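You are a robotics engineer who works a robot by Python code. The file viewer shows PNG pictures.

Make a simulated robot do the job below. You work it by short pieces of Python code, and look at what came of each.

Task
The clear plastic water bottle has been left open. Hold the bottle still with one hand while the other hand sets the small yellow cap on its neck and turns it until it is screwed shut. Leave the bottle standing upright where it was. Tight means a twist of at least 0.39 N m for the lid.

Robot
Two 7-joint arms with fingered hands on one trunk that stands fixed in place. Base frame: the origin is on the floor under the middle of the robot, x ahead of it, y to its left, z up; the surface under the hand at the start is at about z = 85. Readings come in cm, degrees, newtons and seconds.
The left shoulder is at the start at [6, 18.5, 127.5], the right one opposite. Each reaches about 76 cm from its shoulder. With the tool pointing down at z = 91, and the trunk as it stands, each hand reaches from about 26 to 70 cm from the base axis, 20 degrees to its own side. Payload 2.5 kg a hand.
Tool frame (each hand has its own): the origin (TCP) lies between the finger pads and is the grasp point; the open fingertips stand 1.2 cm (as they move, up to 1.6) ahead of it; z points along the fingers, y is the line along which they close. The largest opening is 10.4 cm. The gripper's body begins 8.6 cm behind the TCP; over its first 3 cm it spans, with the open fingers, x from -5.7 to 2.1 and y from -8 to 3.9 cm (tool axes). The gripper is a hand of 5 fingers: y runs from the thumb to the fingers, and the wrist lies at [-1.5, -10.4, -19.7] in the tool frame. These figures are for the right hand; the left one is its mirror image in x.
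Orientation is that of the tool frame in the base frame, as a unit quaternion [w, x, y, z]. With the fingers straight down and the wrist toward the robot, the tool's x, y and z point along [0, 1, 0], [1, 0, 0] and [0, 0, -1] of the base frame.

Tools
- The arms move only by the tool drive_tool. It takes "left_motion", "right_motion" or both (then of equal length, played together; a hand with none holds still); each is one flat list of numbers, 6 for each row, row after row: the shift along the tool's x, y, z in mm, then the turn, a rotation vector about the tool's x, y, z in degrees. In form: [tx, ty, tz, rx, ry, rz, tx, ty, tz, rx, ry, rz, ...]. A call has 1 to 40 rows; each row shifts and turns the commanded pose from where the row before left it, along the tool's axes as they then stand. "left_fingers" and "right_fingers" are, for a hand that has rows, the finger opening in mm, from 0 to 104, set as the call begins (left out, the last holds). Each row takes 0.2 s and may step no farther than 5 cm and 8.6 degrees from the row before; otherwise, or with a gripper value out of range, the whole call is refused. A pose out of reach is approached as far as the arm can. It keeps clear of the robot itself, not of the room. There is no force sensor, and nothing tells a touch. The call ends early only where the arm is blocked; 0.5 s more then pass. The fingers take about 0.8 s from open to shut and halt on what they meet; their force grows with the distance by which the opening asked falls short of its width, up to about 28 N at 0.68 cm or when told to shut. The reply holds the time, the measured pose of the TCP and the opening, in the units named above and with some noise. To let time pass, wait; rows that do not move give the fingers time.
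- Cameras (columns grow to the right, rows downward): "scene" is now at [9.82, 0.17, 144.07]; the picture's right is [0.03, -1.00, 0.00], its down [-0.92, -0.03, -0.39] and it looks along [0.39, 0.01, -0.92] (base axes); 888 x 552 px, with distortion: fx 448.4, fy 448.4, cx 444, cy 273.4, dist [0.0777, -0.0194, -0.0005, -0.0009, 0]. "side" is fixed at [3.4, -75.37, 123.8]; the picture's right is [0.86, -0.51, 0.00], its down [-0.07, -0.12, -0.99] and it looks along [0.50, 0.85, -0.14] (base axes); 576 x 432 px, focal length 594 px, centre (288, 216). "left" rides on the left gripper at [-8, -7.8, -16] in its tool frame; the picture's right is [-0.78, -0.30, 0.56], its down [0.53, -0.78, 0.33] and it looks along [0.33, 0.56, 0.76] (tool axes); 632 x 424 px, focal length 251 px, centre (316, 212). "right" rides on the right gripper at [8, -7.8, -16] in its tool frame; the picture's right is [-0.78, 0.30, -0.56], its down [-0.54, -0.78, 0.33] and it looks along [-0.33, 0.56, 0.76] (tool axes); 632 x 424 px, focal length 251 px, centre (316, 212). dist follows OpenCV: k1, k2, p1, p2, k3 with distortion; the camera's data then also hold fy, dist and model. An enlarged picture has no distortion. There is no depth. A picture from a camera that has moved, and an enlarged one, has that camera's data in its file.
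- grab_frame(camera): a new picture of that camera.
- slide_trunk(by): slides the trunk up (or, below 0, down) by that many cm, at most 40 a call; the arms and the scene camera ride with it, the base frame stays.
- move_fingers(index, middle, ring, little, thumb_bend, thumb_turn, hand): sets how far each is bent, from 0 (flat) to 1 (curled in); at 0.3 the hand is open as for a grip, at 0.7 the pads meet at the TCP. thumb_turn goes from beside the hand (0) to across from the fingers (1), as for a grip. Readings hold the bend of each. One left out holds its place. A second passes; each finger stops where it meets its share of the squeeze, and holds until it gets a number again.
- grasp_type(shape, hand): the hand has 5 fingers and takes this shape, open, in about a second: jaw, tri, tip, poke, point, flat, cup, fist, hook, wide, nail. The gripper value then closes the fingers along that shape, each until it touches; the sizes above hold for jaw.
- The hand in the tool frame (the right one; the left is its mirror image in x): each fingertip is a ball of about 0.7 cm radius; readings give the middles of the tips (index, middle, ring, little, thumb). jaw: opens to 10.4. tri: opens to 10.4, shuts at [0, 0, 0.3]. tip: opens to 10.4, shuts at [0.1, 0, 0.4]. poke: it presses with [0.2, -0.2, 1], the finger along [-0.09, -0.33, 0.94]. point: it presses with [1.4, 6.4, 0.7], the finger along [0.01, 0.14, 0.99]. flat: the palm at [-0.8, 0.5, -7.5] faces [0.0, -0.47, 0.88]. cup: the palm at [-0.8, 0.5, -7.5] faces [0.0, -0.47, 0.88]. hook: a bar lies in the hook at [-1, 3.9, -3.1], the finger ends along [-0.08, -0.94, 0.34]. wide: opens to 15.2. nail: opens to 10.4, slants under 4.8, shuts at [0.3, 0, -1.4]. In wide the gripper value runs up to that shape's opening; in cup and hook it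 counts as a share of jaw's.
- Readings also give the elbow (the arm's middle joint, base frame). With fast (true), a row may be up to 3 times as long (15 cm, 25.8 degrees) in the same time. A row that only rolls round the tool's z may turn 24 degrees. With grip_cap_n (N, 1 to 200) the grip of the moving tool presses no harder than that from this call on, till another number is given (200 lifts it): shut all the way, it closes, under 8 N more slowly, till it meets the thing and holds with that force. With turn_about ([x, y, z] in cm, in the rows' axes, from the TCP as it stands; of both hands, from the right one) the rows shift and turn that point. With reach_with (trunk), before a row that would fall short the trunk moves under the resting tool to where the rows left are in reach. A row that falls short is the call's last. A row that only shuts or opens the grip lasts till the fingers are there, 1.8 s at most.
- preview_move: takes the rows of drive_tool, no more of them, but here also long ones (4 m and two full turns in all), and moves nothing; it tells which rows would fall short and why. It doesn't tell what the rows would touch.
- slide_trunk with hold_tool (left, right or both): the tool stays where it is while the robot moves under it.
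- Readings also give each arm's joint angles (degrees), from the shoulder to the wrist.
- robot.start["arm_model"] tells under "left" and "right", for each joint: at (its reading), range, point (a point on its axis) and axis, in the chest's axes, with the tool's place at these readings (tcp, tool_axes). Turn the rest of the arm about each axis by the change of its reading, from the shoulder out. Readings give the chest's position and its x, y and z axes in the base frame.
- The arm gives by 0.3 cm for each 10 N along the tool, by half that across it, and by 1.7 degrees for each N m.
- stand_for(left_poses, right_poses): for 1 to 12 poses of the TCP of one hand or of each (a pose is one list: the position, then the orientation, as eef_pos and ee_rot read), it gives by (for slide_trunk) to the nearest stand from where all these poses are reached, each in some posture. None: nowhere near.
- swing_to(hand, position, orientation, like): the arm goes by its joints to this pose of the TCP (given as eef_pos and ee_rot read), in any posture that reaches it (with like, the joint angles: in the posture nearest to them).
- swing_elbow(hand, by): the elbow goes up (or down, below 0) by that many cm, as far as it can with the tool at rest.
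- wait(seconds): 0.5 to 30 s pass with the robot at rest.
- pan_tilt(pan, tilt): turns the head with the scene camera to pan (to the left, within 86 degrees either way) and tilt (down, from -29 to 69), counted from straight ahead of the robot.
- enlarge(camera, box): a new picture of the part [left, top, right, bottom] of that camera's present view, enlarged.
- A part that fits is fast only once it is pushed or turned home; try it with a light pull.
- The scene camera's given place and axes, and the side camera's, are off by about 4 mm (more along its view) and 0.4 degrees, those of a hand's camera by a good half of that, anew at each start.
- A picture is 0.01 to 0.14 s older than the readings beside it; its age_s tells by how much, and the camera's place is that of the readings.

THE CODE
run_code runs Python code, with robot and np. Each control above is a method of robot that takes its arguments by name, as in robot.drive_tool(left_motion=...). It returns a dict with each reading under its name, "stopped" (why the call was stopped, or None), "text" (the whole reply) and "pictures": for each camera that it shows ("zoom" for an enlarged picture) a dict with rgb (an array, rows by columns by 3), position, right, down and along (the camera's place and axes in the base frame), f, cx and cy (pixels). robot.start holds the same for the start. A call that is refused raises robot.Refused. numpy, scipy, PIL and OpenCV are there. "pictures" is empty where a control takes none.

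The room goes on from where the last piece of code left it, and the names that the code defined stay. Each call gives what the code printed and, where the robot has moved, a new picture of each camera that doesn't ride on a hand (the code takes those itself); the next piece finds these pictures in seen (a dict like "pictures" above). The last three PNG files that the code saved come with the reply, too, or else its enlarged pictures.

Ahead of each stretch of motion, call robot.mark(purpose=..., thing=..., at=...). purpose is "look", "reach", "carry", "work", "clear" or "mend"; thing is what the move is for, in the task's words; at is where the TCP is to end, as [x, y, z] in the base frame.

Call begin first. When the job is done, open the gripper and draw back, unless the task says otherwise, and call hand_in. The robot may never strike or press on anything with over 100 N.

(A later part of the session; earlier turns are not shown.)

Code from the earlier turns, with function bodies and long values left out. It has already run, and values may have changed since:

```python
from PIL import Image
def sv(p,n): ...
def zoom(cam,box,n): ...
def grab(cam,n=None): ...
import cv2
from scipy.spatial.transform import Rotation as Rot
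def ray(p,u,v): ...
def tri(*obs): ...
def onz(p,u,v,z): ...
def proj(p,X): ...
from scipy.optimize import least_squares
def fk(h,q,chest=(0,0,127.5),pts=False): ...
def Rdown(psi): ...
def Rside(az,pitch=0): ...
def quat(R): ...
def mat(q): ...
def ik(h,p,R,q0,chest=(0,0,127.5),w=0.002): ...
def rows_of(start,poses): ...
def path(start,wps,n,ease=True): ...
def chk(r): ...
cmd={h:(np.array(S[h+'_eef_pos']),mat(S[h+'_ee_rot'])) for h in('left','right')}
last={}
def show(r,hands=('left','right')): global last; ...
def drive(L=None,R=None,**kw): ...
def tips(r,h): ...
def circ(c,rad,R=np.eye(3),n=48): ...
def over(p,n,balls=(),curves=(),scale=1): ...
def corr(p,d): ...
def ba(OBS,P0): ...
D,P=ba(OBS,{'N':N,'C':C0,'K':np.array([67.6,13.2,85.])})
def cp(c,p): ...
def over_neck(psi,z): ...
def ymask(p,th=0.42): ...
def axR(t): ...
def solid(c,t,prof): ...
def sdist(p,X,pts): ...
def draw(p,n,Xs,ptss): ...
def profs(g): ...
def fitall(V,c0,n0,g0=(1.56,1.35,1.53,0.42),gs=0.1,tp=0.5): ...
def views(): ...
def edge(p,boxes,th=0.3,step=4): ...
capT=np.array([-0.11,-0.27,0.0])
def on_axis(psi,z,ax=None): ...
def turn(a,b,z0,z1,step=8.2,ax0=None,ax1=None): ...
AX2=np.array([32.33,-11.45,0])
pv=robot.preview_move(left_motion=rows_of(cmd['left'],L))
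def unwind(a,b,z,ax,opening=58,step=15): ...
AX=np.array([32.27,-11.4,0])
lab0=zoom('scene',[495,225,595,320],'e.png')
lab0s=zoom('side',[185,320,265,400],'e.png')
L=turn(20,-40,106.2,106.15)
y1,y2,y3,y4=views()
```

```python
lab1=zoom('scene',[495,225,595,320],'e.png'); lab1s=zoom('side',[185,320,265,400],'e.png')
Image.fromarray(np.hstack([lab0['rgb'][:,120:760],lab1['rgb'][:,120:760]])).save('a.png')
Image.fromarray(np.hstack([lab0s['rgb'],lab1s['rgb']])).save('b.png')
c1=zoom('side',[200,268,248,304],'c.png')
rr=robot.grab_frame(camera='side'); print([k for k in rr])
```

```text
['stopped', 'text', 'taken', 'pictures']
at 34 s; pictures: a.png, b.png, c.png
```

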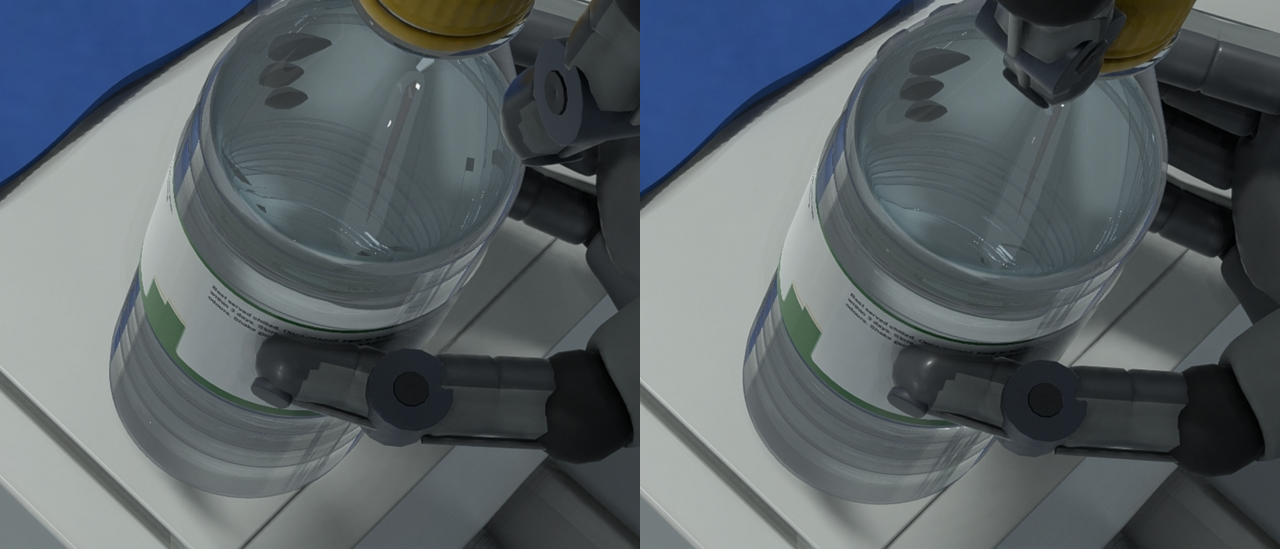

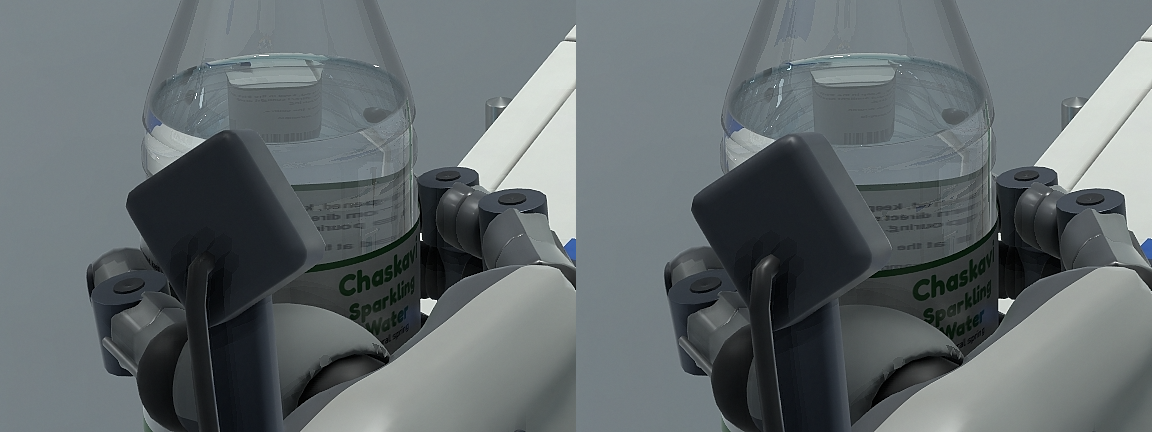

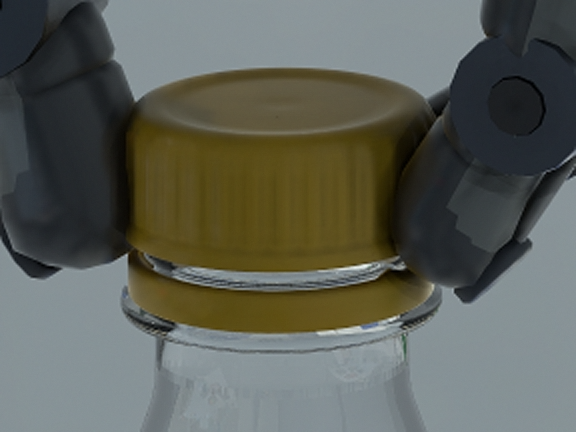

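```python
L=turn(-40,-60,106.15,106.15,step=5)
robot.mark(purpose='work',thing='screw the small yellow cap tight',at=[round(float(v),2) for v in L[-1][0]])
r=drive(L)
print(r['left_ee_rot'],r['right_ee_rot'])
y1,y2,y3,y4=views(); lab2=zoom('scene',[495,225,595,320],'e.png'); c2=zoom('side',[200,268,248,304],'e.png')
Image.fromarray(np.hstack([lab1['rgb'][:,120:760],lab2['rgb'][:,120:760]])).save('b.png')
Image.fromarray(np.hstack([c1['rgb'],c2['rgb']])).save('c.png'); sv(y1,'d.png')
```

```text
{'left_motion': (5, np.float64(0.3), np.float64(5.0))}
t 35.4 stopped None
left [ 32.54 -11.59 106.13] err [ 0.04 -0.01 -0.02] rot err [0.11 0.03 0.96] w 1.89 bend [0.62, 0.66, 1.0, 1.0, 0.59, 0.98]
   tips [[-0.79, 1.8, 0.45], [0.95, 1.3, 0.32], [2.55, -0.42, -6.63], [3.72, -0.51, -7.04], [-0.86, -2.06, 0.34]] 
   q [92.2, 15.3, -96.4, 119.0, 59.5, -59.2, 54.3] elbow [32.53, 23.72, 128.75]
right [ 32.32 -11.01  94.97] err [-0.01 -0.16  0.07] rot err [ 0.   -0.46 -0.92] w 4.89 bend [0.51, 0.51, 0.51, 0.5, 0.54, 1.0]
   tips [[0.51, 3.22, 0.5], [-1.05, 3.21, 0.32], [-2.73, 3.22, -0.09], [-4.25, 3.61, -1.2], [0.11, -3.57, 0.31]] 
   q [-21.9, 11.5, 13.5, 92.2, 113.8, -66.6, -18.5] elbow [-1.82, -24.4, 102.64]
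chest [-0.04, -0.04, 127.88]
[-0.001, 0.964, 0.267, 0.0] [-0.494, 0.502, 0.498, 0.506]
at 35 s; pictures: scene, side, b.png, c.png, d.png
```

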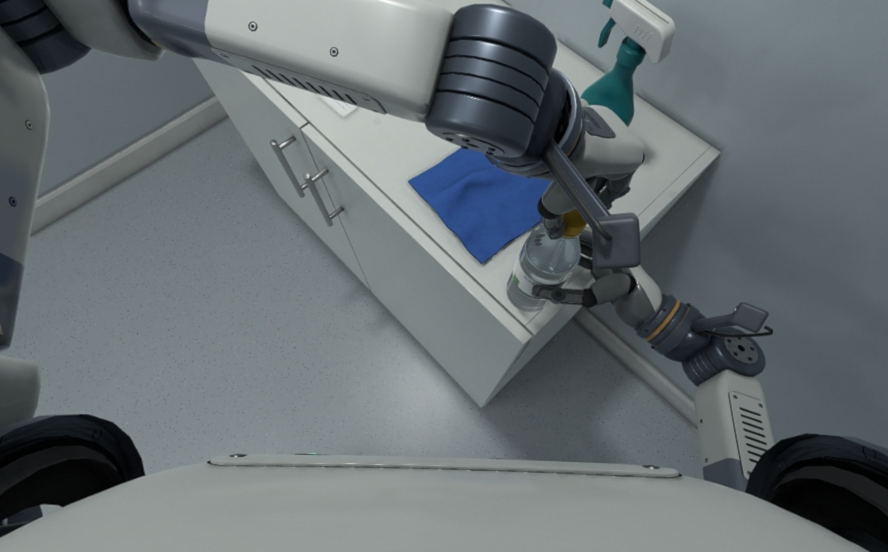

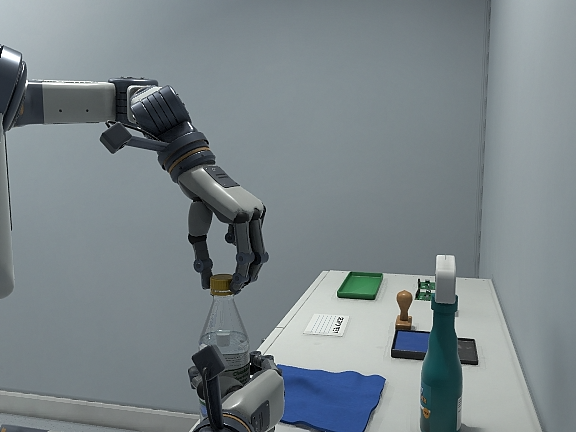

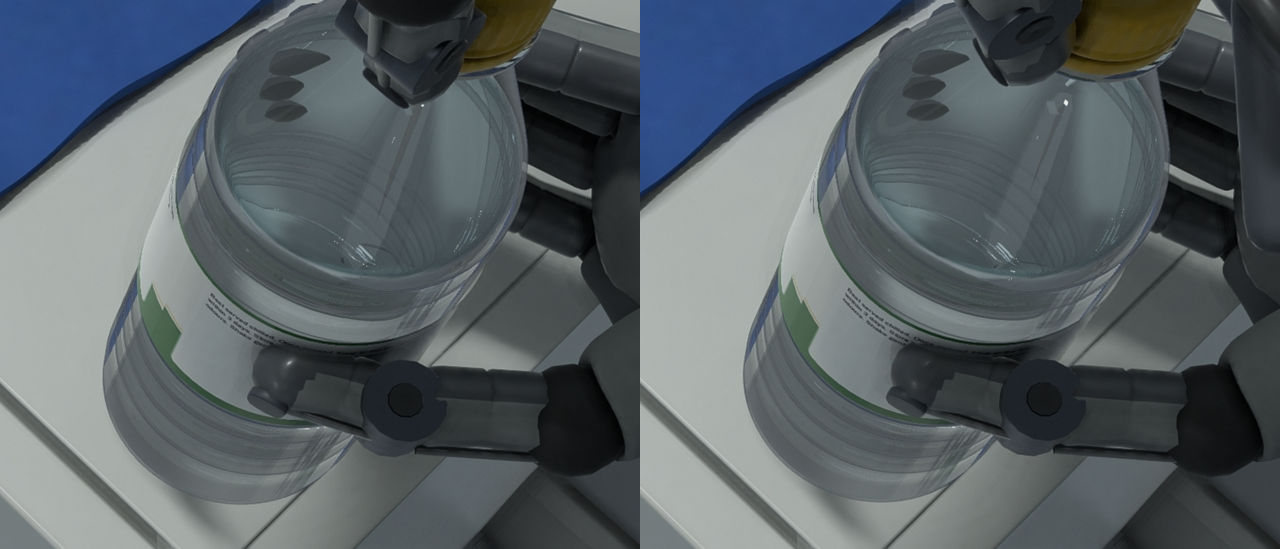

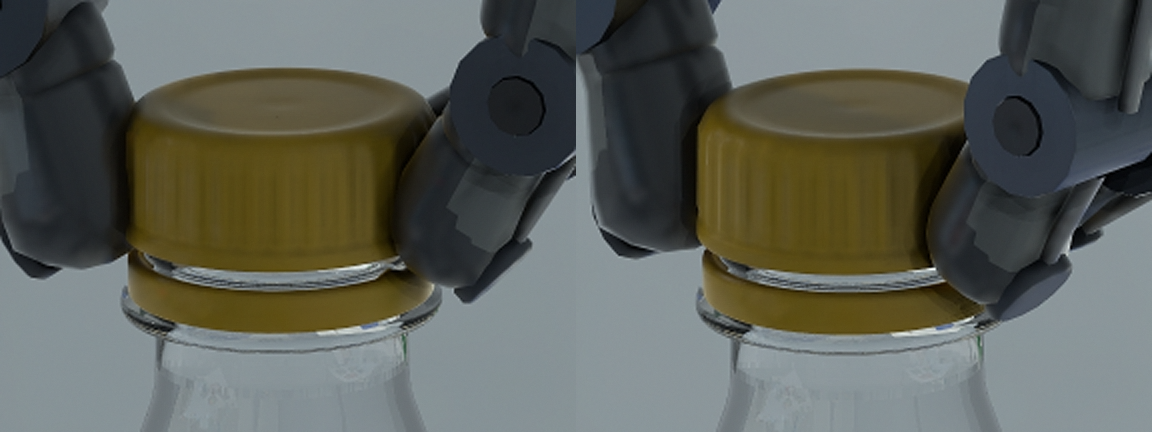

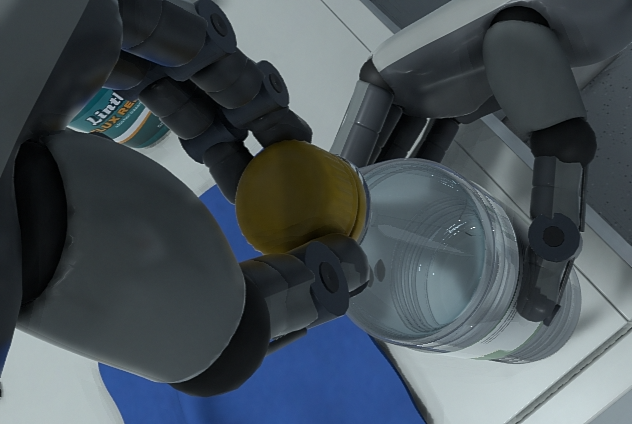

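```python
L=turn(-60,-70,106.15,106.15,step=5)
robot.mark(purpose='work',thing='screw the small yellow cap tight',at=[round(float(v),2) for v in L[-1][0]])
r=drive(L)
y1,y2,y3,y4=views(); lab3=zoom('scene',[495,225,595,320],'e.png'); c3=zoom('side',[200,268,248,304],'e.png')
Image.fromarray(np.hstack([lab2['rgb'][:,120:760],lab3['rgb'][:,120:760]])).save('b.png')
Image.fromarray(np.hstack([c2['rgb'],c3['rgb']])).save('c.png'); sv(y3,'d.png')
```

```text
{'left_motion': (3, np.float64(0.3), np.float64(5.0))}
t 36.6 stopped None
left [ 32.43 -11.87 106.13] err [-0.04 -0.25 -0.02] rot err [-0.23 -0.04  0.04] w 0.57 bend [0.73, 0.68, 1.0, 1.0, 0.69, 1.0]
   tips [[-0.75, -0.12, -0.09], [0.71, 0.97, 0.39], [2.55, -0.42, -6.63], [3.72, -0.51, -7.04], [0.75, 0.51, -0.52]] 
   q [92.3, 16.9, -96.6, 116.2, 67.4, -52.3, 37.9] elbow [32.34, 24.31, 128.79]
right [ 32.08 -10.52  95.12] err [-0.25  0.33  0.22] rot err [ 0.06 -0.75  0.52] w 4.86 bend [0.52, 0.51, 0.5, 0.5, 0.54, 1.0]
   tips [[0.73, 3.06, 0.35], [-1.1, 3.17, 0.25], [-2.73, 3.22, -0.09], [-4.22, 3.5, -1.18], [-0.01, -3.67, 0.32]] 
   q [-21.6, 11.7, 12.9, 92.2, 113.6, -67.4, -18.5] elbow [-1.92, -24.31, 102.62]
chest [-0.07, -0.02, 127.88]
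at 37 s; pictures: scene, side, b.png, c.png, d.png
```

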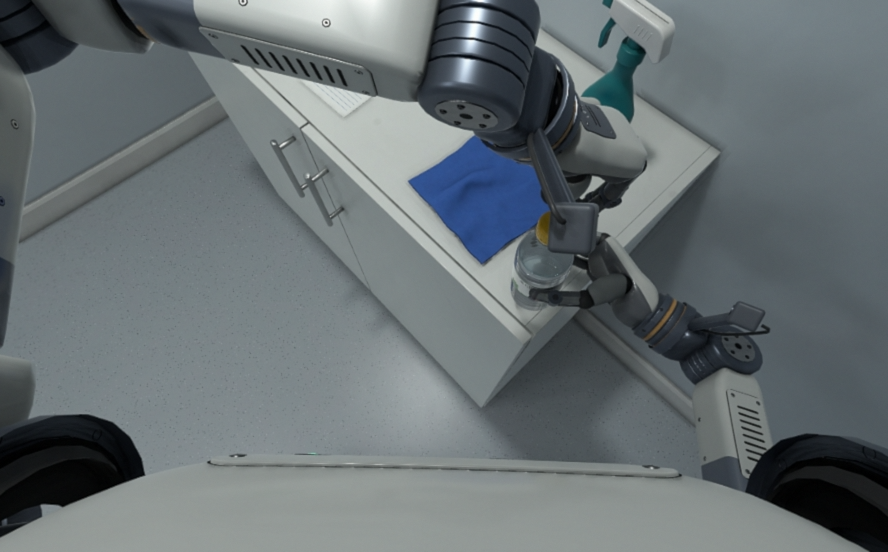

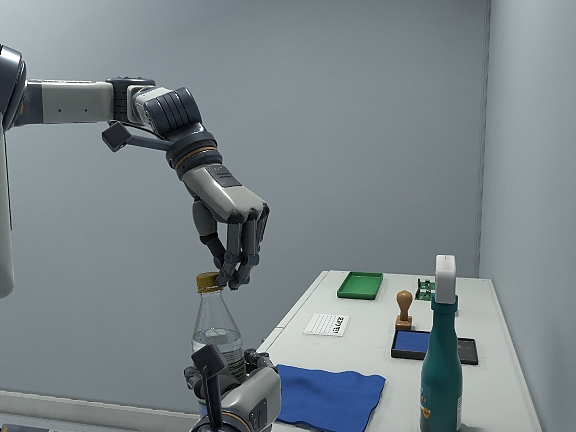

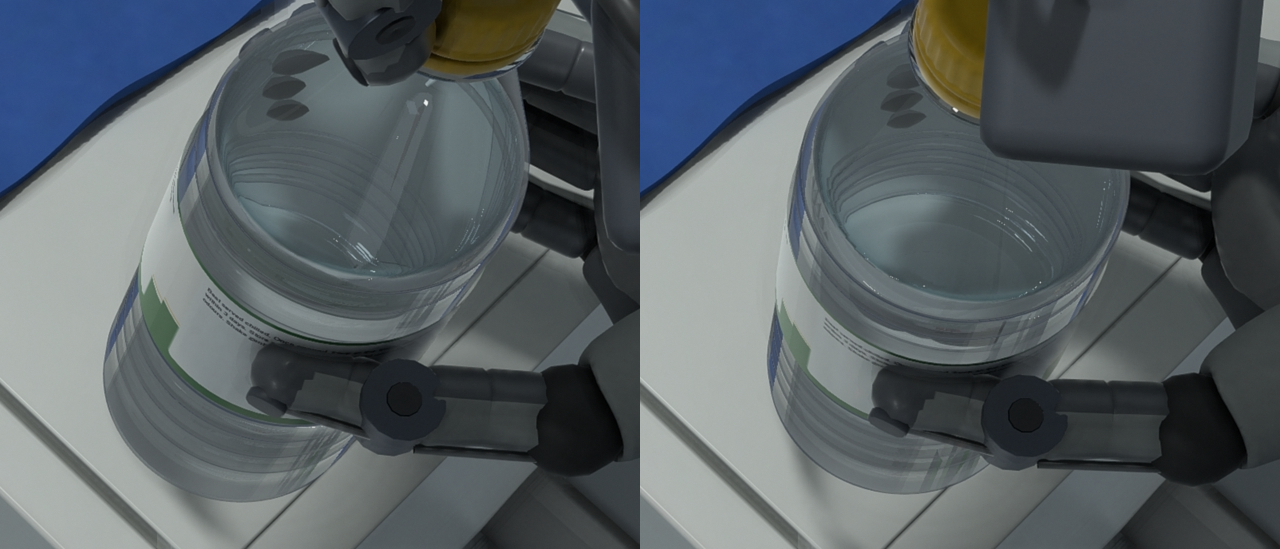

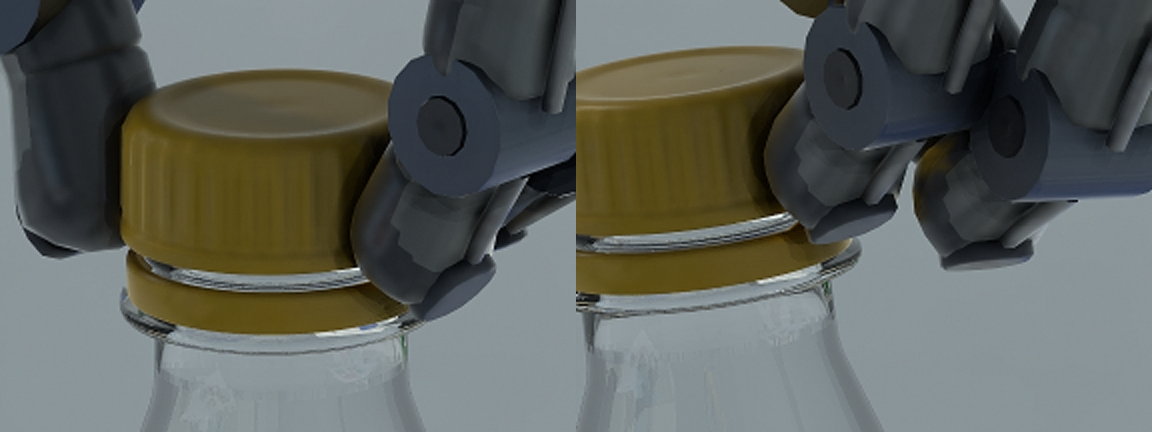

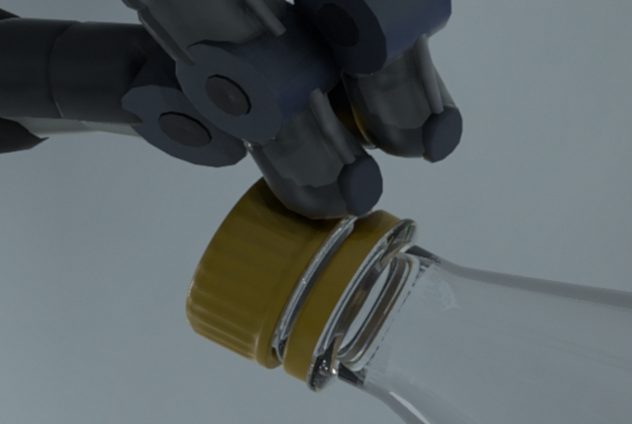

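```python
robot.mark(purpose='mend',thing='the water bottle, pushed aslant when the fingers slipped off the tight cap',at=[round(float(v),2) for v in cmd['left'][0]])
r=drive([cmd['left']],left_fingers=75)
u1=zoom('side',[150,255,294,400],'a.png'); u2=zoom('scene',[480,190,640,335],'b.png'); u3=zoom('right',[110,115,440,375],'c.png')
```

```text
{'left_motion': (1, np.float64(0.0), np.float64(0.0))}
t 37.9 stopped None
left [ 32.64 -11.87 106.23] err [ 0.17 -0.25  0.08] rot err [-0.39 -0.42 -0.55] w 8.0 bend [0.41, 0.41, 0.95, 0.96, 0.35, 1.0]
   tips [[-0.85, 4.43, 0.33], [0.81, 4.49, 0.42], [2.5, -0.66, -5.6], [3.63, -0.8, -6.23], [0.26, -5.28, 0.12]] 
   q [92.4, 17.0, -96.5, 115.9, 67.8, -51.9, 36.8] elbow [32.34, 24.31, 128.79]
right [ 31.77 -10.38  94.89] err [-0.56  0.47 -0.01] rot err [-0.75 -1.32  1.2 ] w 4.87 bend [0.53, 0.52, 0.51, 0.49, 0.52, 1.0]
   tips [[0.6, 2.89, 0.41], [-1.21, 2.98, 0.36], [-2.86, 3.28, -0.02], [-4.0, 3.82, -1.3], [-0.46, -3.91, 0.22]] 
   q [-21.4, 11.8, 12.8, 91.7, 113.4, -68.0, -19.7] elbow [-1.55, -24.26, 102.61]
chest [-0.03, -0.04, 127.87]
at 38 s; pictures: scene, side, a.png, b.png, c.png
```

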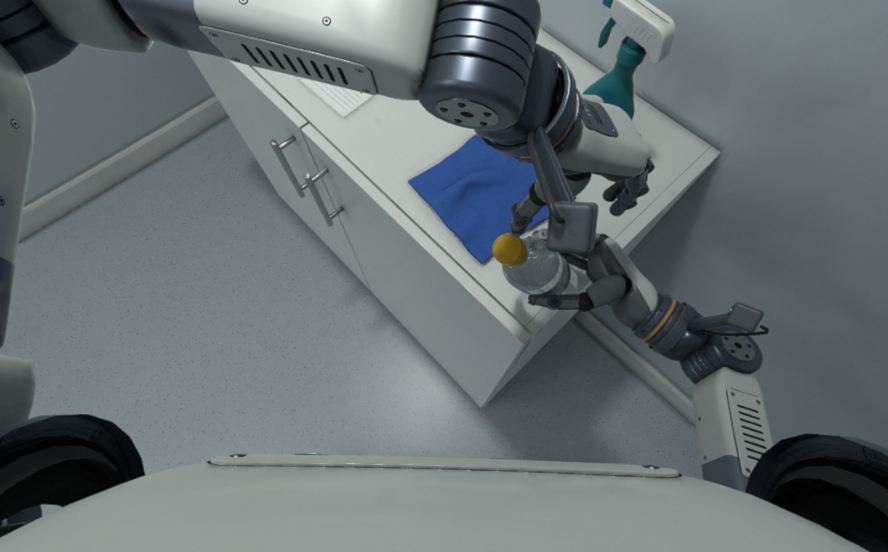

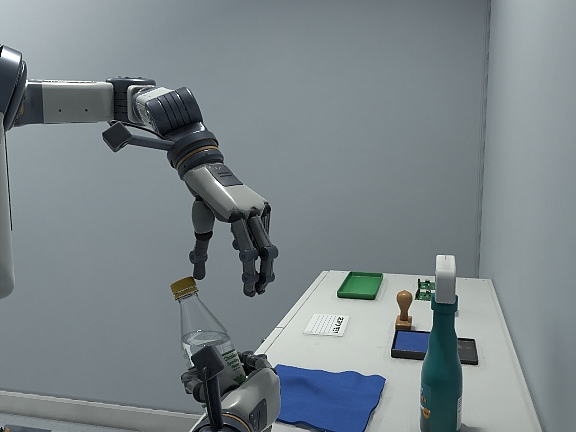

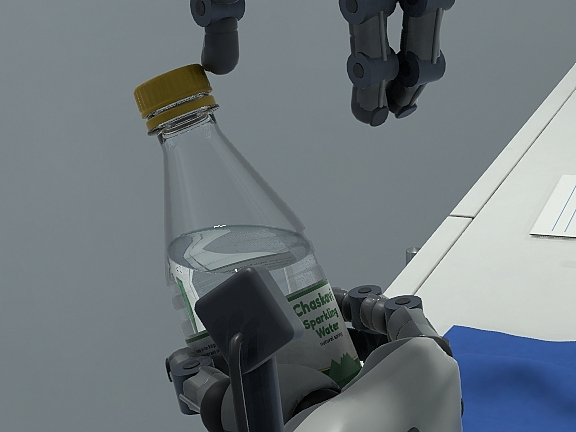

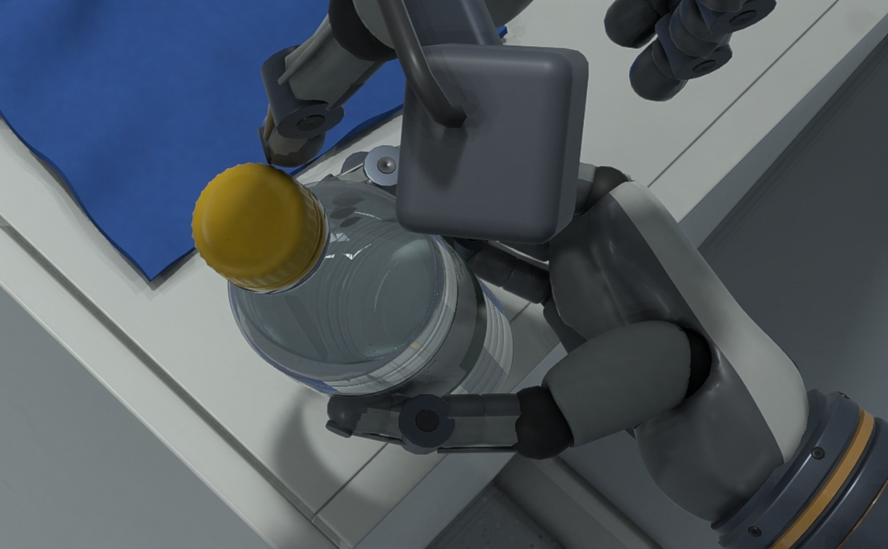

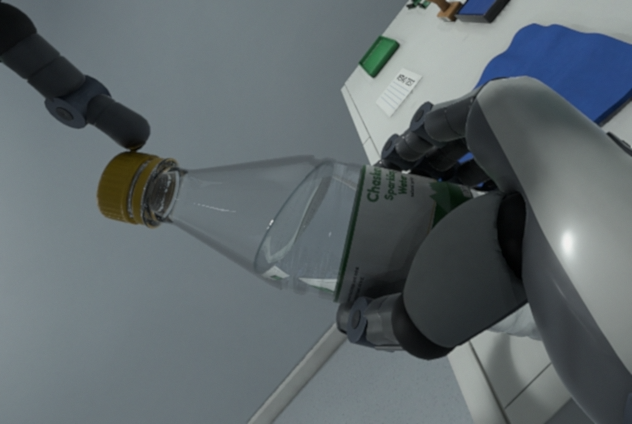

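```python
u4=zoom('left',[250,150,560,420],'b.png'); 
def bottle_fit_draw(views,base,axis,n='a.png'):
    axis=axis/np.linalg.norm(axis); k=np.cross([0,0,1],axis); R=Rot.from_rotvec(k/max(np.linalg.norm(k),1e-9)*np.arccos(axis[2])).as_matrix()
    ims=[]
    for c,p in views:
        q=cp(c,p); im=np.ascontiguousarray(np.clip(np.asarray(p['rgb'])*1.3,0,255).astype(np.uint8))
        for h,rad in((0,2.9),(0.8,3.25),(5,3.25),(9.8,3.25),(12.8,3.25),(19.55,1.5),(20.15,1.55),(21.4,1.45)):
            cv2.polylines(im,[np.round(proj(q,circ(base+axis*h,rad,R))).astype(np.int32)],False,(0,255,0),1)
        for hnd in('left','right'):
            for b in tips(last,hnd):
                dep=(b-q['position'])@q['along']
                if dep>1:
                    u=proj(q,b)[0]; cv2.circle(im,(int(u[0]),int(u[1])),int(0.7*q['f']/dep),(255,0,0),1)
        o=np.zeros((480,680,3),np.uint8); im=im[:480,:680]; o[:im.shape[0],:im.shape[1]]=im; ims.append(o)
    while len(ims)<4: ims.append(ims[0]*0)
    Image.fromarray(np.vstack([np.hstack(ims[:2]),np.hstack(ims[2:4])])).save(n)
capc,e=tri((cp('side',u1),173,90),(cp('scene',u2),256,226),(cp('right',u3),123,188)); print('cap centre',capc,e)
mid,e=tri((cp('side',u1),239,248),(cp('scene',u2),343,288),(cp('right',u3),300,226)); print('shoulder',mid,e)
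ax=(capc-mid)/np.linalg.norm(capc-mid); print(ax,np.degrees(np.arccos(ax[2])),np.linalg.norm(capc-mid))
base=capc-ax*20.8; print('base',base)
print(tips(last,'left'),tips(last,'right'),sep='\n')
bottle_fit_draw([('side',u1),('scene',u2),('right',u3),('left',u4)],base,ax)
```

```text
cap centre [ 29.23  -5.94 104.57] [0.17 0.06 0.17]
shoulder [30.59 -9.39 98.05] [0.29 0.12 0.19]
[-0.18  0.46  0.87] 29.645130625895916 7.506714255032649
base [ 33.   -15.51  86.5 ]
[[ 33.32 -16.33 105.94]
 [ 34.9  -15.84 105.85]
 [ 34.74 -10.38 111.84]
 [ 35.75  -9.86 112.47]
 [ 31.13  -6.81 106.06]]
[[ 34.64  -9.9   95.55]
 [ 34.77  -9.97  93.74]
 [ 35.12 -10.37  92.11]
 [ 35.71 -11.65  91.  ]
 [ 27.87 -10.25  94.34]]
at 38 s; pictures: b.png, a.png
```

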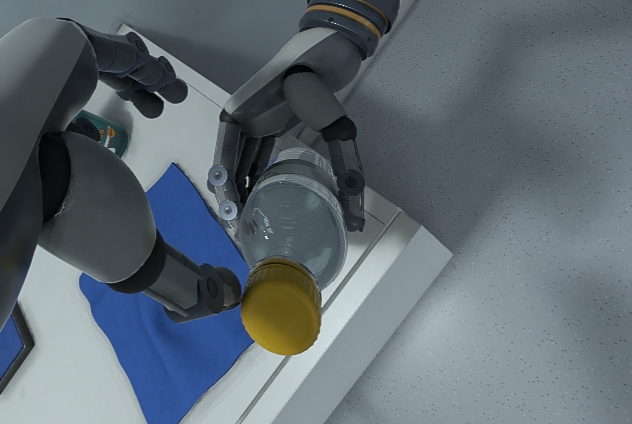

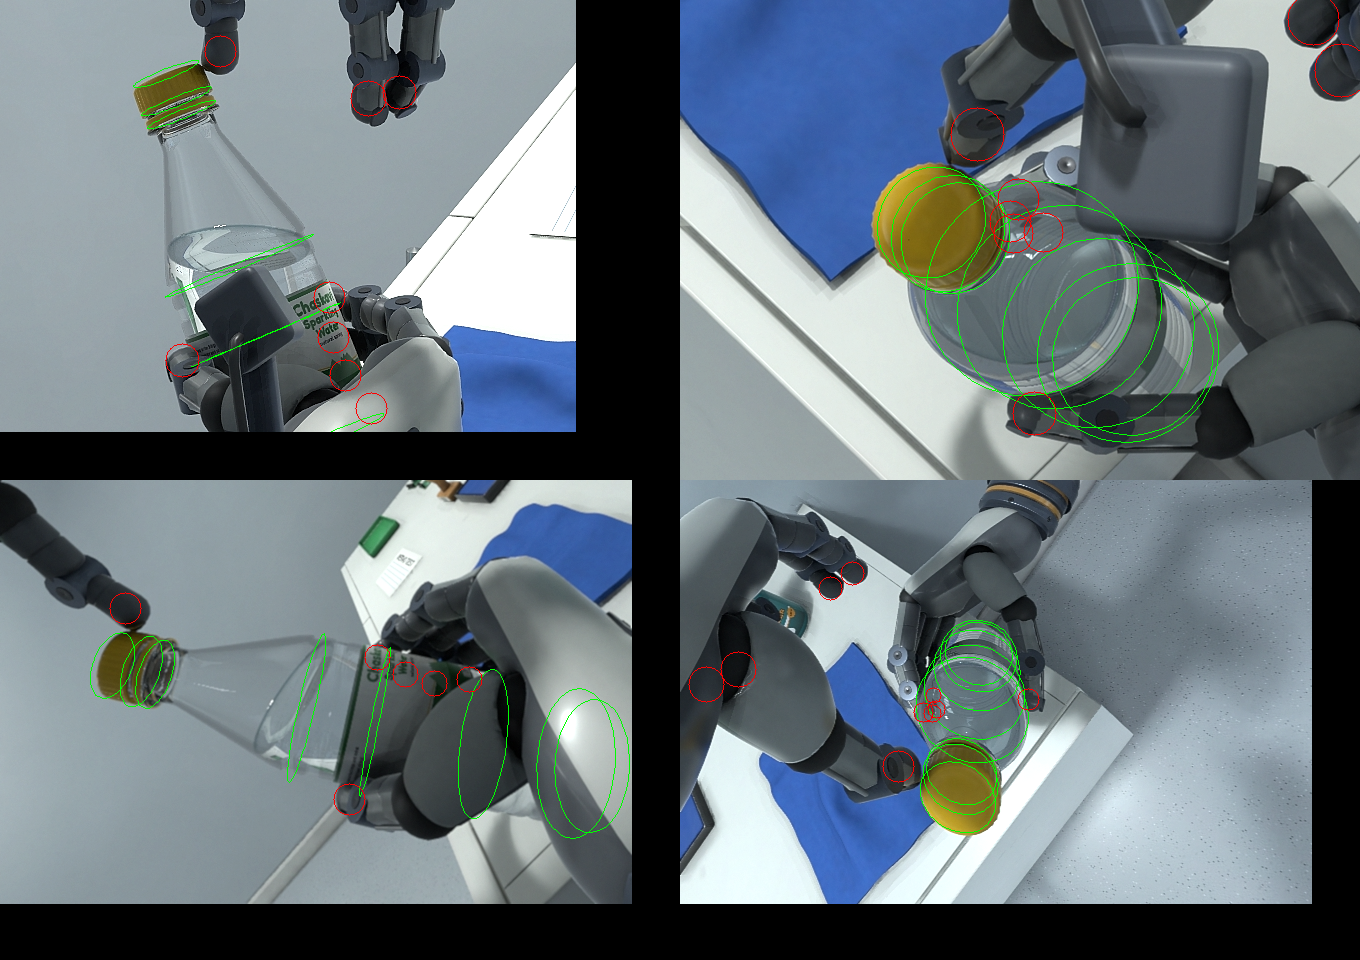

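```python
p0,R0=cmd['left']
L=[(p0+np.array(d),R0) for d in([0.2,-0.05,0.2],[0.5,-0.15,0.55],[0.85,-0.25,1.0],[1.1,-0.3,1.7],[1.1,-0.1,2.7],[0.8,0.5,3.7],[0.4,1.2,4.3])]
robot.mark(purpose='mend',thing='the leaning water bottle: take the thumb off its cap',at=[round(float(v),2) for v in L[-1][0]])
r=drive(L)
u1=zoom('side',[150,255,294,400],'a.png'); u2=zoom('scene',[480,190,640,335],'b.png'); u3=zoom('right',[110,115,440,375],'c.png'); u4=zoom('left',[250,150,560,420],'e.png'); sv(u1,'a.png'); sv(u2,'b.png'); sv(u3,'c.png')
```

```text
{'left_motion': (7, np.float64(12.0), np.float64(0.0))}
t 40.0 stopped None
left [ 32.78 -10.43 110.34] err [-0.09 -0.01 -0.11] rot err [0.   0.   0.04] w 7.36 bend [0.41, 0.41, 0.95, 0.96, 0.42, 0.99]
   tips [[-0.85, 4.43, 0.33], [0.81, 4.49, 0.42], [2.5, -0.66, -5.6], [3.63, -0.8, -6.23], [0.01, -4.49, 0.36]] 
   q [98.8, 20.4, -92.6, 117.5, 78.2, -54.2, 33.5] elbow [31.71, 26.13, 131.37]
right [ 32.33 -10.98  94.93] err [ 0.   -0.13  0.03] rot err [ 0.06 -0.06  0.17] w 4.88 bend [0.5, 0.51, 0.51, 0.51, 0.55, 0.99]
   tips [[0.61, 3.24, 0.42], [-1.25, 3.14, 0.3], [-2.81, 3.29, -0.03], [-4.31, 3.53, -1.22], [0.36, -3.54, 0.25]] 
   q [-21.7, 12.2, 13.2, 92.7, 113.7, -66.9, -17.3] elbow [-1.98, -24.81, 102.27]
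chest [0.09, 0.11, 127.58]
at 40 s; pictures: scene, side, a.png, b.png, c.png
```

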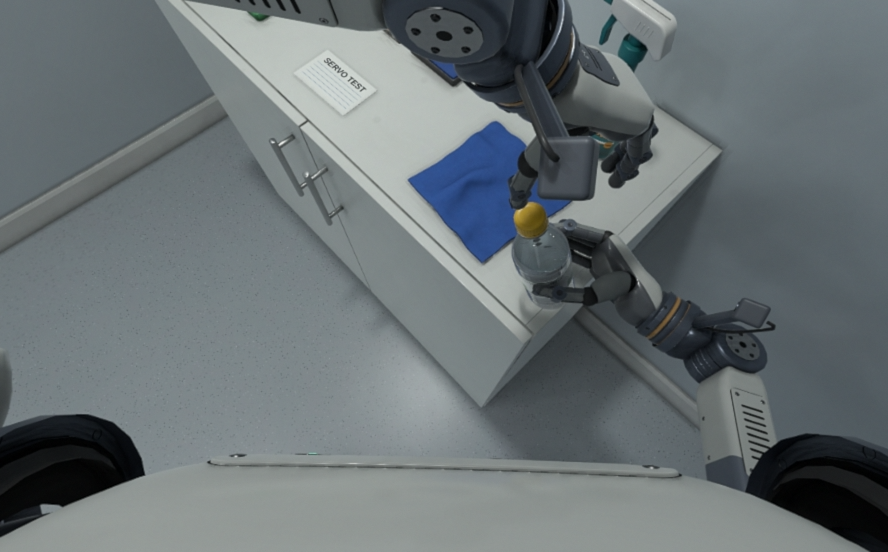

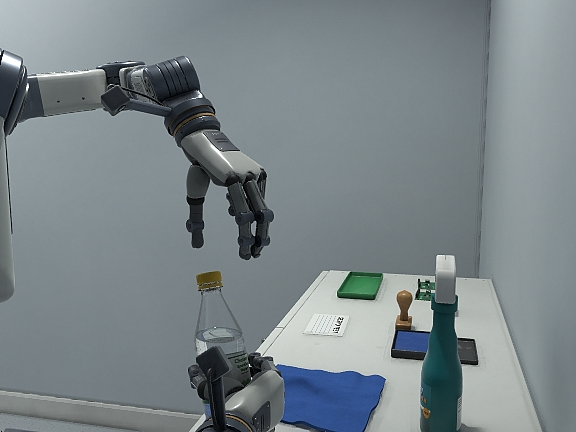

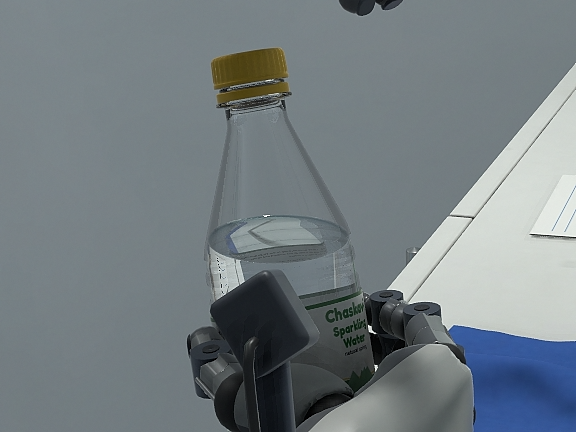

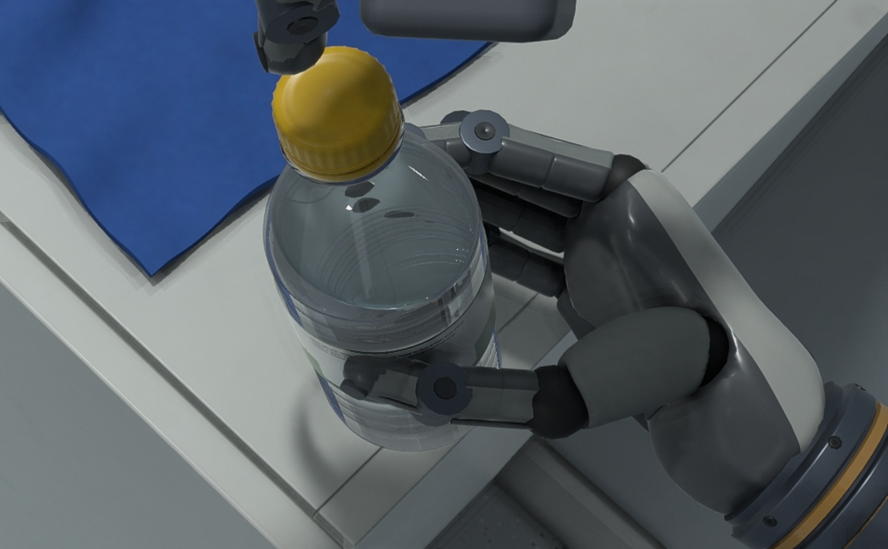

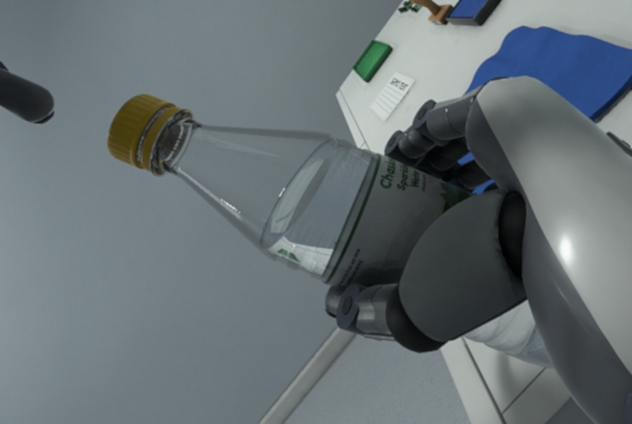

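```python
def Raxis(axis):
    axis=np.array(axis)/np.linalg.norm(axis); k=np.cross([0,0,1],axis)
    return Rot.from_rotvec(k/max(np.linalg.norm(k),1e-9)*np.arccos(axis[2])).as_matrix()
def bottle_fit(views,x0):
    # views: (cam,pic,cap edge pts,body edge pts); x = cap bottom centre, tilt
    pc,_=profs([1.55,1.27,1.49,.39]); pb=[(3.26,-7.2),(3.26,-19.2)]
    def f(x):
        r=[]
        for i,(c,p,e1,e2) in enumerate(views):
            d=D[c].copy(); d[:3]+=x[5+3*i:8+3*i]; q=corr(p,d)
            if len(e1): r+=list(sdist(q,solid(x[:3],x[3:5],pc),np.array(e1,float))/0.1)
            if len(e2): r+=list(sdist(q,solid(x[:3],x[3:5],pb),np.array(e2,float))/0.05)
        return np.r_[r,x[5:]/0.08]
    s=least_squares(f,np.r_[x0,np.zeros(3*len(views))],x_scale=np.r_[1,1,1,10,10,np.ones(3*len(views))],loss='soft_l1')
    x=s.x; ax=axR(x[3:5])[:,2]; print('cap bottom',x[:3],'tilt',x[3:5],'axis',ax,'base',x[:3]-ax*20.2,'rms',np.sqrt(np.mean(s.fun**2)))
    bottle_fit_draw([(c,p) for c,p,_,_ in views],x[:3]-ax*20.15,ax); return x[:3],ax
VV=[('side',u1,edge(u1,[(205,45,290,72)],0.25),[(208,262),(211,295),(357,270),(362,292),(374,360)]),
    ('scene',u2,edge(u2,[(268,85,280,130),(335,42,400,100)]),[(269,265),(290,322),(312,376),(491,265),(496,320),(500,355)]),
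    ('right',u3,edge(u3,[(100,90,155,160)],0.22),[(350,146),(378,154),(285,266),(320,281),(470,335),(520,356)])]
cb,ax=bottle_fit(VV,[32.3,-7.5,105,-19,0])
```

```text
cap bottom [ 32.32  -7.26 104.71] tilt [-17.49  -1.51] axis [-0.03  0.3   0.95] base [ 32.84 -13.33  85.45] rms 1.7477153890809454
at 40 s; pictures: a.png
```

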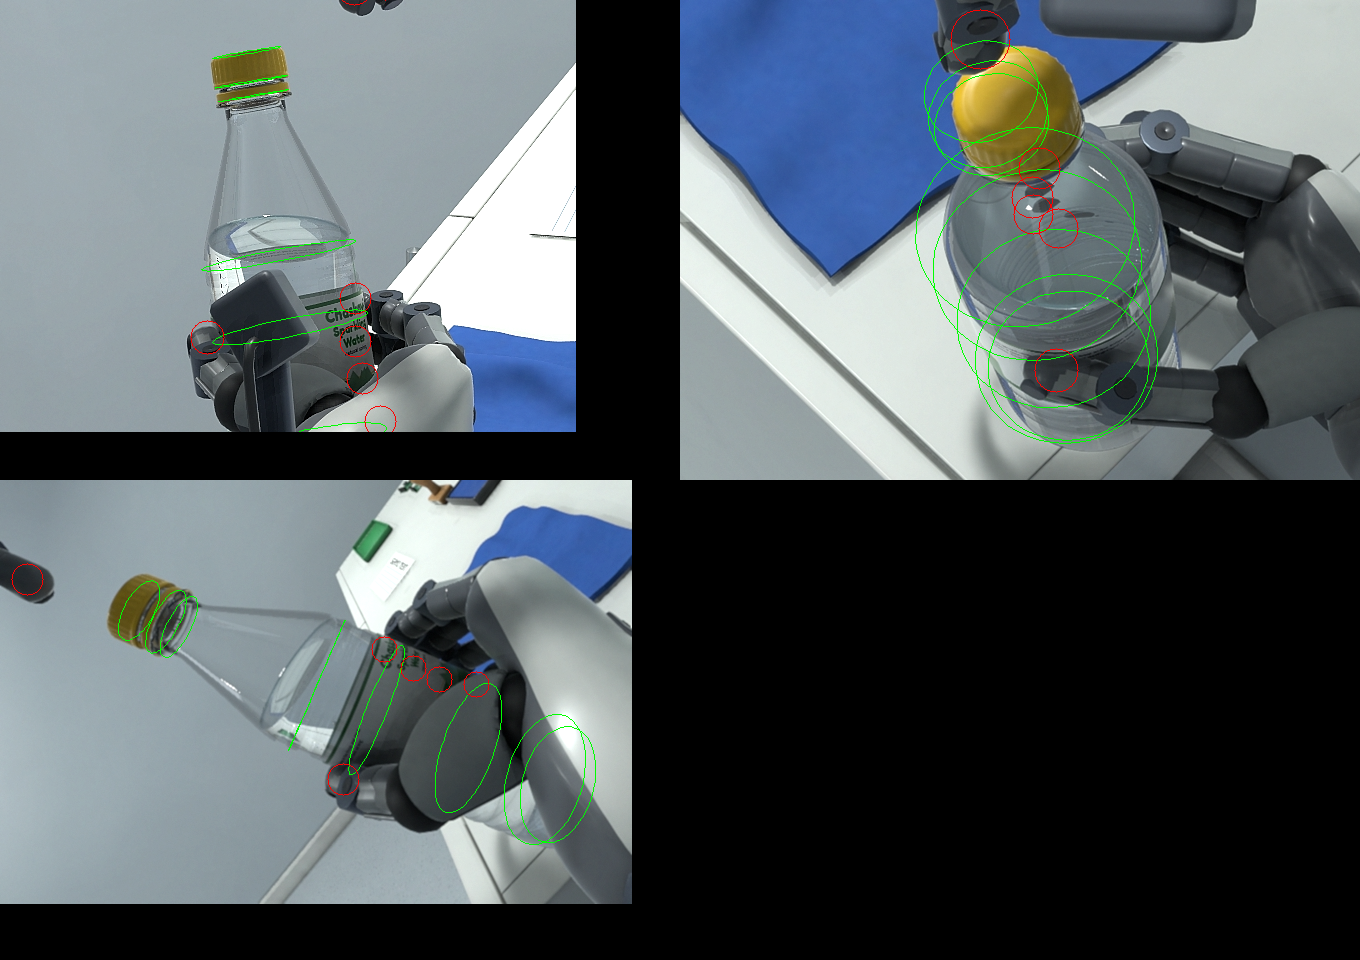

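```python
capc,e=tri((cp('side',u1),250,69),(cp('scene',u2),336,108),(cp('right',u3),137,128)); print('cap centre',capc,e)
def lean(views,capc,t0):
    pb=[(3.24,-7.9),(3.24,-19.8)]
    def f(t): return np.concatenate([sdist(cp(c,p),solid(capc,t,pb),np.array(e2,float)) for c,p,_,e2 in views])
    s=least_squares(f,t0,x_scale=10,diff_step=1e-3); print(s.x,s.fun); return axR(s.x)[:,2]
ax=lean(VV,capc,[-17,-1.]); base=capc-ax*20.8; print(ax,base,np.degrees(np.arccos(ax[2])))
bottle_fit_draw([('side',u1),('scene',u2),('right',u3),('left',u4)],base,ax)
```

```text
cap centre [ 31.94  -7.92 105.65] [0.23 0.09 0.23]
[-16.9   -2.17] [ 0.05 -0.19 -0.22 -0.17 -0.15 -0.06  0.03  0.05  0.08  0.05  0.07 -0.38 -0.21  0.06 -0.1  -0.25 -0.16]
[-0.04  0.29  0.96] [ 32.71 -13.97  85.77] 17.036771354402564
at 40 s; pictures: a.png
```

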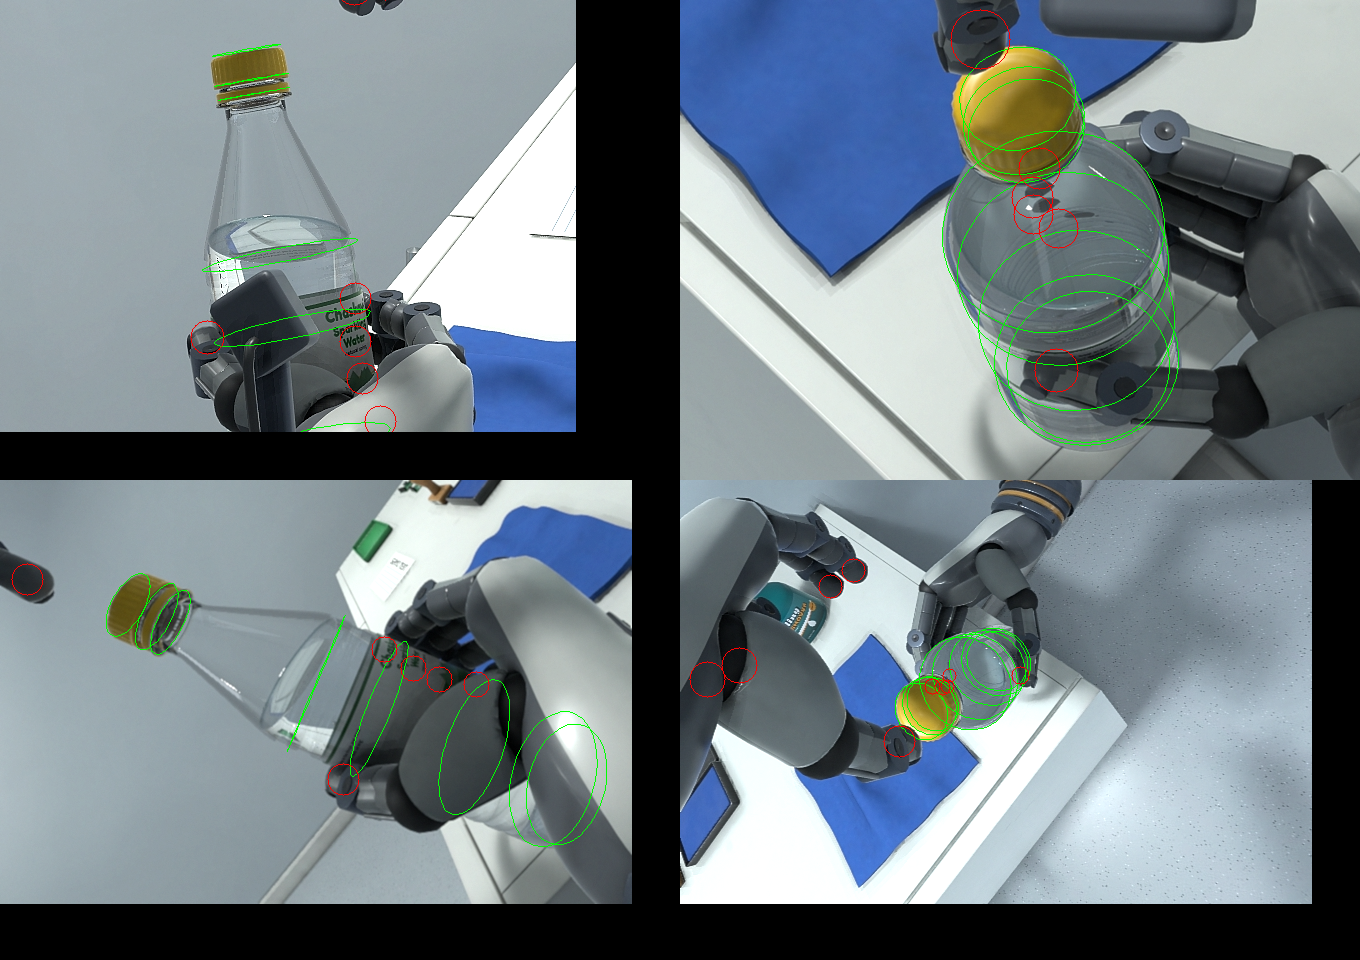

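```python
pR,RR=cmd['right']; rv=Rot.from_matrix(Raxis(ax).T).as_rotvec()
tb=np.array([32.2,-11.2,85.75])
def held(s,lift):
    Q=Rot.from_rotvec(rv*s).as_matrix(); b=base+(tb-base)*s+[0,0,lift]; return (b+Q@(pR-base),Q@RR)
Rp=[held(s,l) for s,l in((0,0.25),(0.03,0.55),(0.12,0.7),(0.27,0.65),(0.45,0.5),(0.63,0.35),(0.79,0.22),(0.91,0.1),(0.98,0.03),(1,0))]
pe,Re=Rp[-1]; print(pe)
for pt in([-5.7,3.9,-8.6],[-5.7,0,-11.6],[-5.8,-2,-12.9],[-5.7,3.9,-11.6],[-5,-6,-16]):
    w=pe+Re@np.array(pt)-[0,0,.75]; print(w,'over counter by',round(0.716*(w[0]-24.87)+0.698*(w[1]+10.7),1))
pv=robot.preview_move(right_motion=rows_of(cmd['right'],Rp+[(pe-[0,0,.8],Re)])); print(pv['text'])
assert pv['text'].startswith('every row')
robot.mark(purpose='mend',thing='the leaning water bottle: stand it upright where it was',at=[round(float(v),2) for v in pe-[0,0,.75]])
r=drive(R=Rp)
u1=zoom('side',[150,255,294,400],'a.png'); u2=zoom('scene',[480,190,640,335],'b.png'); u3=zoom('right',[110,115,440,375],'c.png'); u4=zoom('left',[250,150,560,420],'e.png'); sv(u1,'a.png'); sv(u2,'b.png'); sv(u4,'c.png')
```

```text
[ 32.17 -10.87  95.4 ]
[ 35.81 -17.42  86.56] over counter by 3.1
[ 31.9  -20.32  85.83] over counter by -1.7
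[ 29.89 -21.54  85.43] over counter by -4.0
[ 35.79 -20.29  85.69] over counter by 1.1
[ 25.9  -24.76  85.45] over counter by -9.1
every row is in reach
right fingertips at the last pose, as now bent (base frame): [[35.4, -10.6, 95.2], [35.3, -10.1, 93.5], [35.3, -10.0, 91.9], [35.5, -10.7, 90.1], [28.7, -10.7, 95.2]]
{'right_motion': (10, np.float64(3.3), np.float64(3.1))}
t 42.4 stopped None
left [ 32.79 -10.45 110.33] err [-0.08 -0.03 -0.12] rot err [-0.11 -0.02  0.04] w 7.36 bend [0.41, 0.41, 0.95, 0.96, 0.42, 0.99]
   tips [[-0.85, 4.43, 0.33], [0.81, 4.49, 0.42], [2.5, -0.66, -5.6], [3.63, -0.8, -6.23], [0.01, -4.49, 0.36]] 
   q [98.7, 20.4, -92.6, 117.5, 78.0, -54.2, 33.5] elbow [31.71, 26.13, 131.37]
right [ 32.25 -10.84  95.5 ] err [0.08 0.03 0.1 ] rot err [ 0.01 -0.01  0.11] w 4.85 bend [0.51, 0.51, 0.51, 0.5, 0.55, 1.0]
   tips [[0.68, 3.2, 0.41], [-1.12, 3.16, 0.44], [-2.81, 3.29, -0.06], [-4.18, 3.5, -1.31], [0.07, -3.53, 0.27]] 
   q [-18.2, 12.4, 8.0, 79.8, 129.7, -72.0, -20.8] elbow [-0.1, -24.64, 101.95]
chest [0.1, 0.11, 127.61]
at 42 s; pictures: scene, side, a.png, b.png, c.png
```

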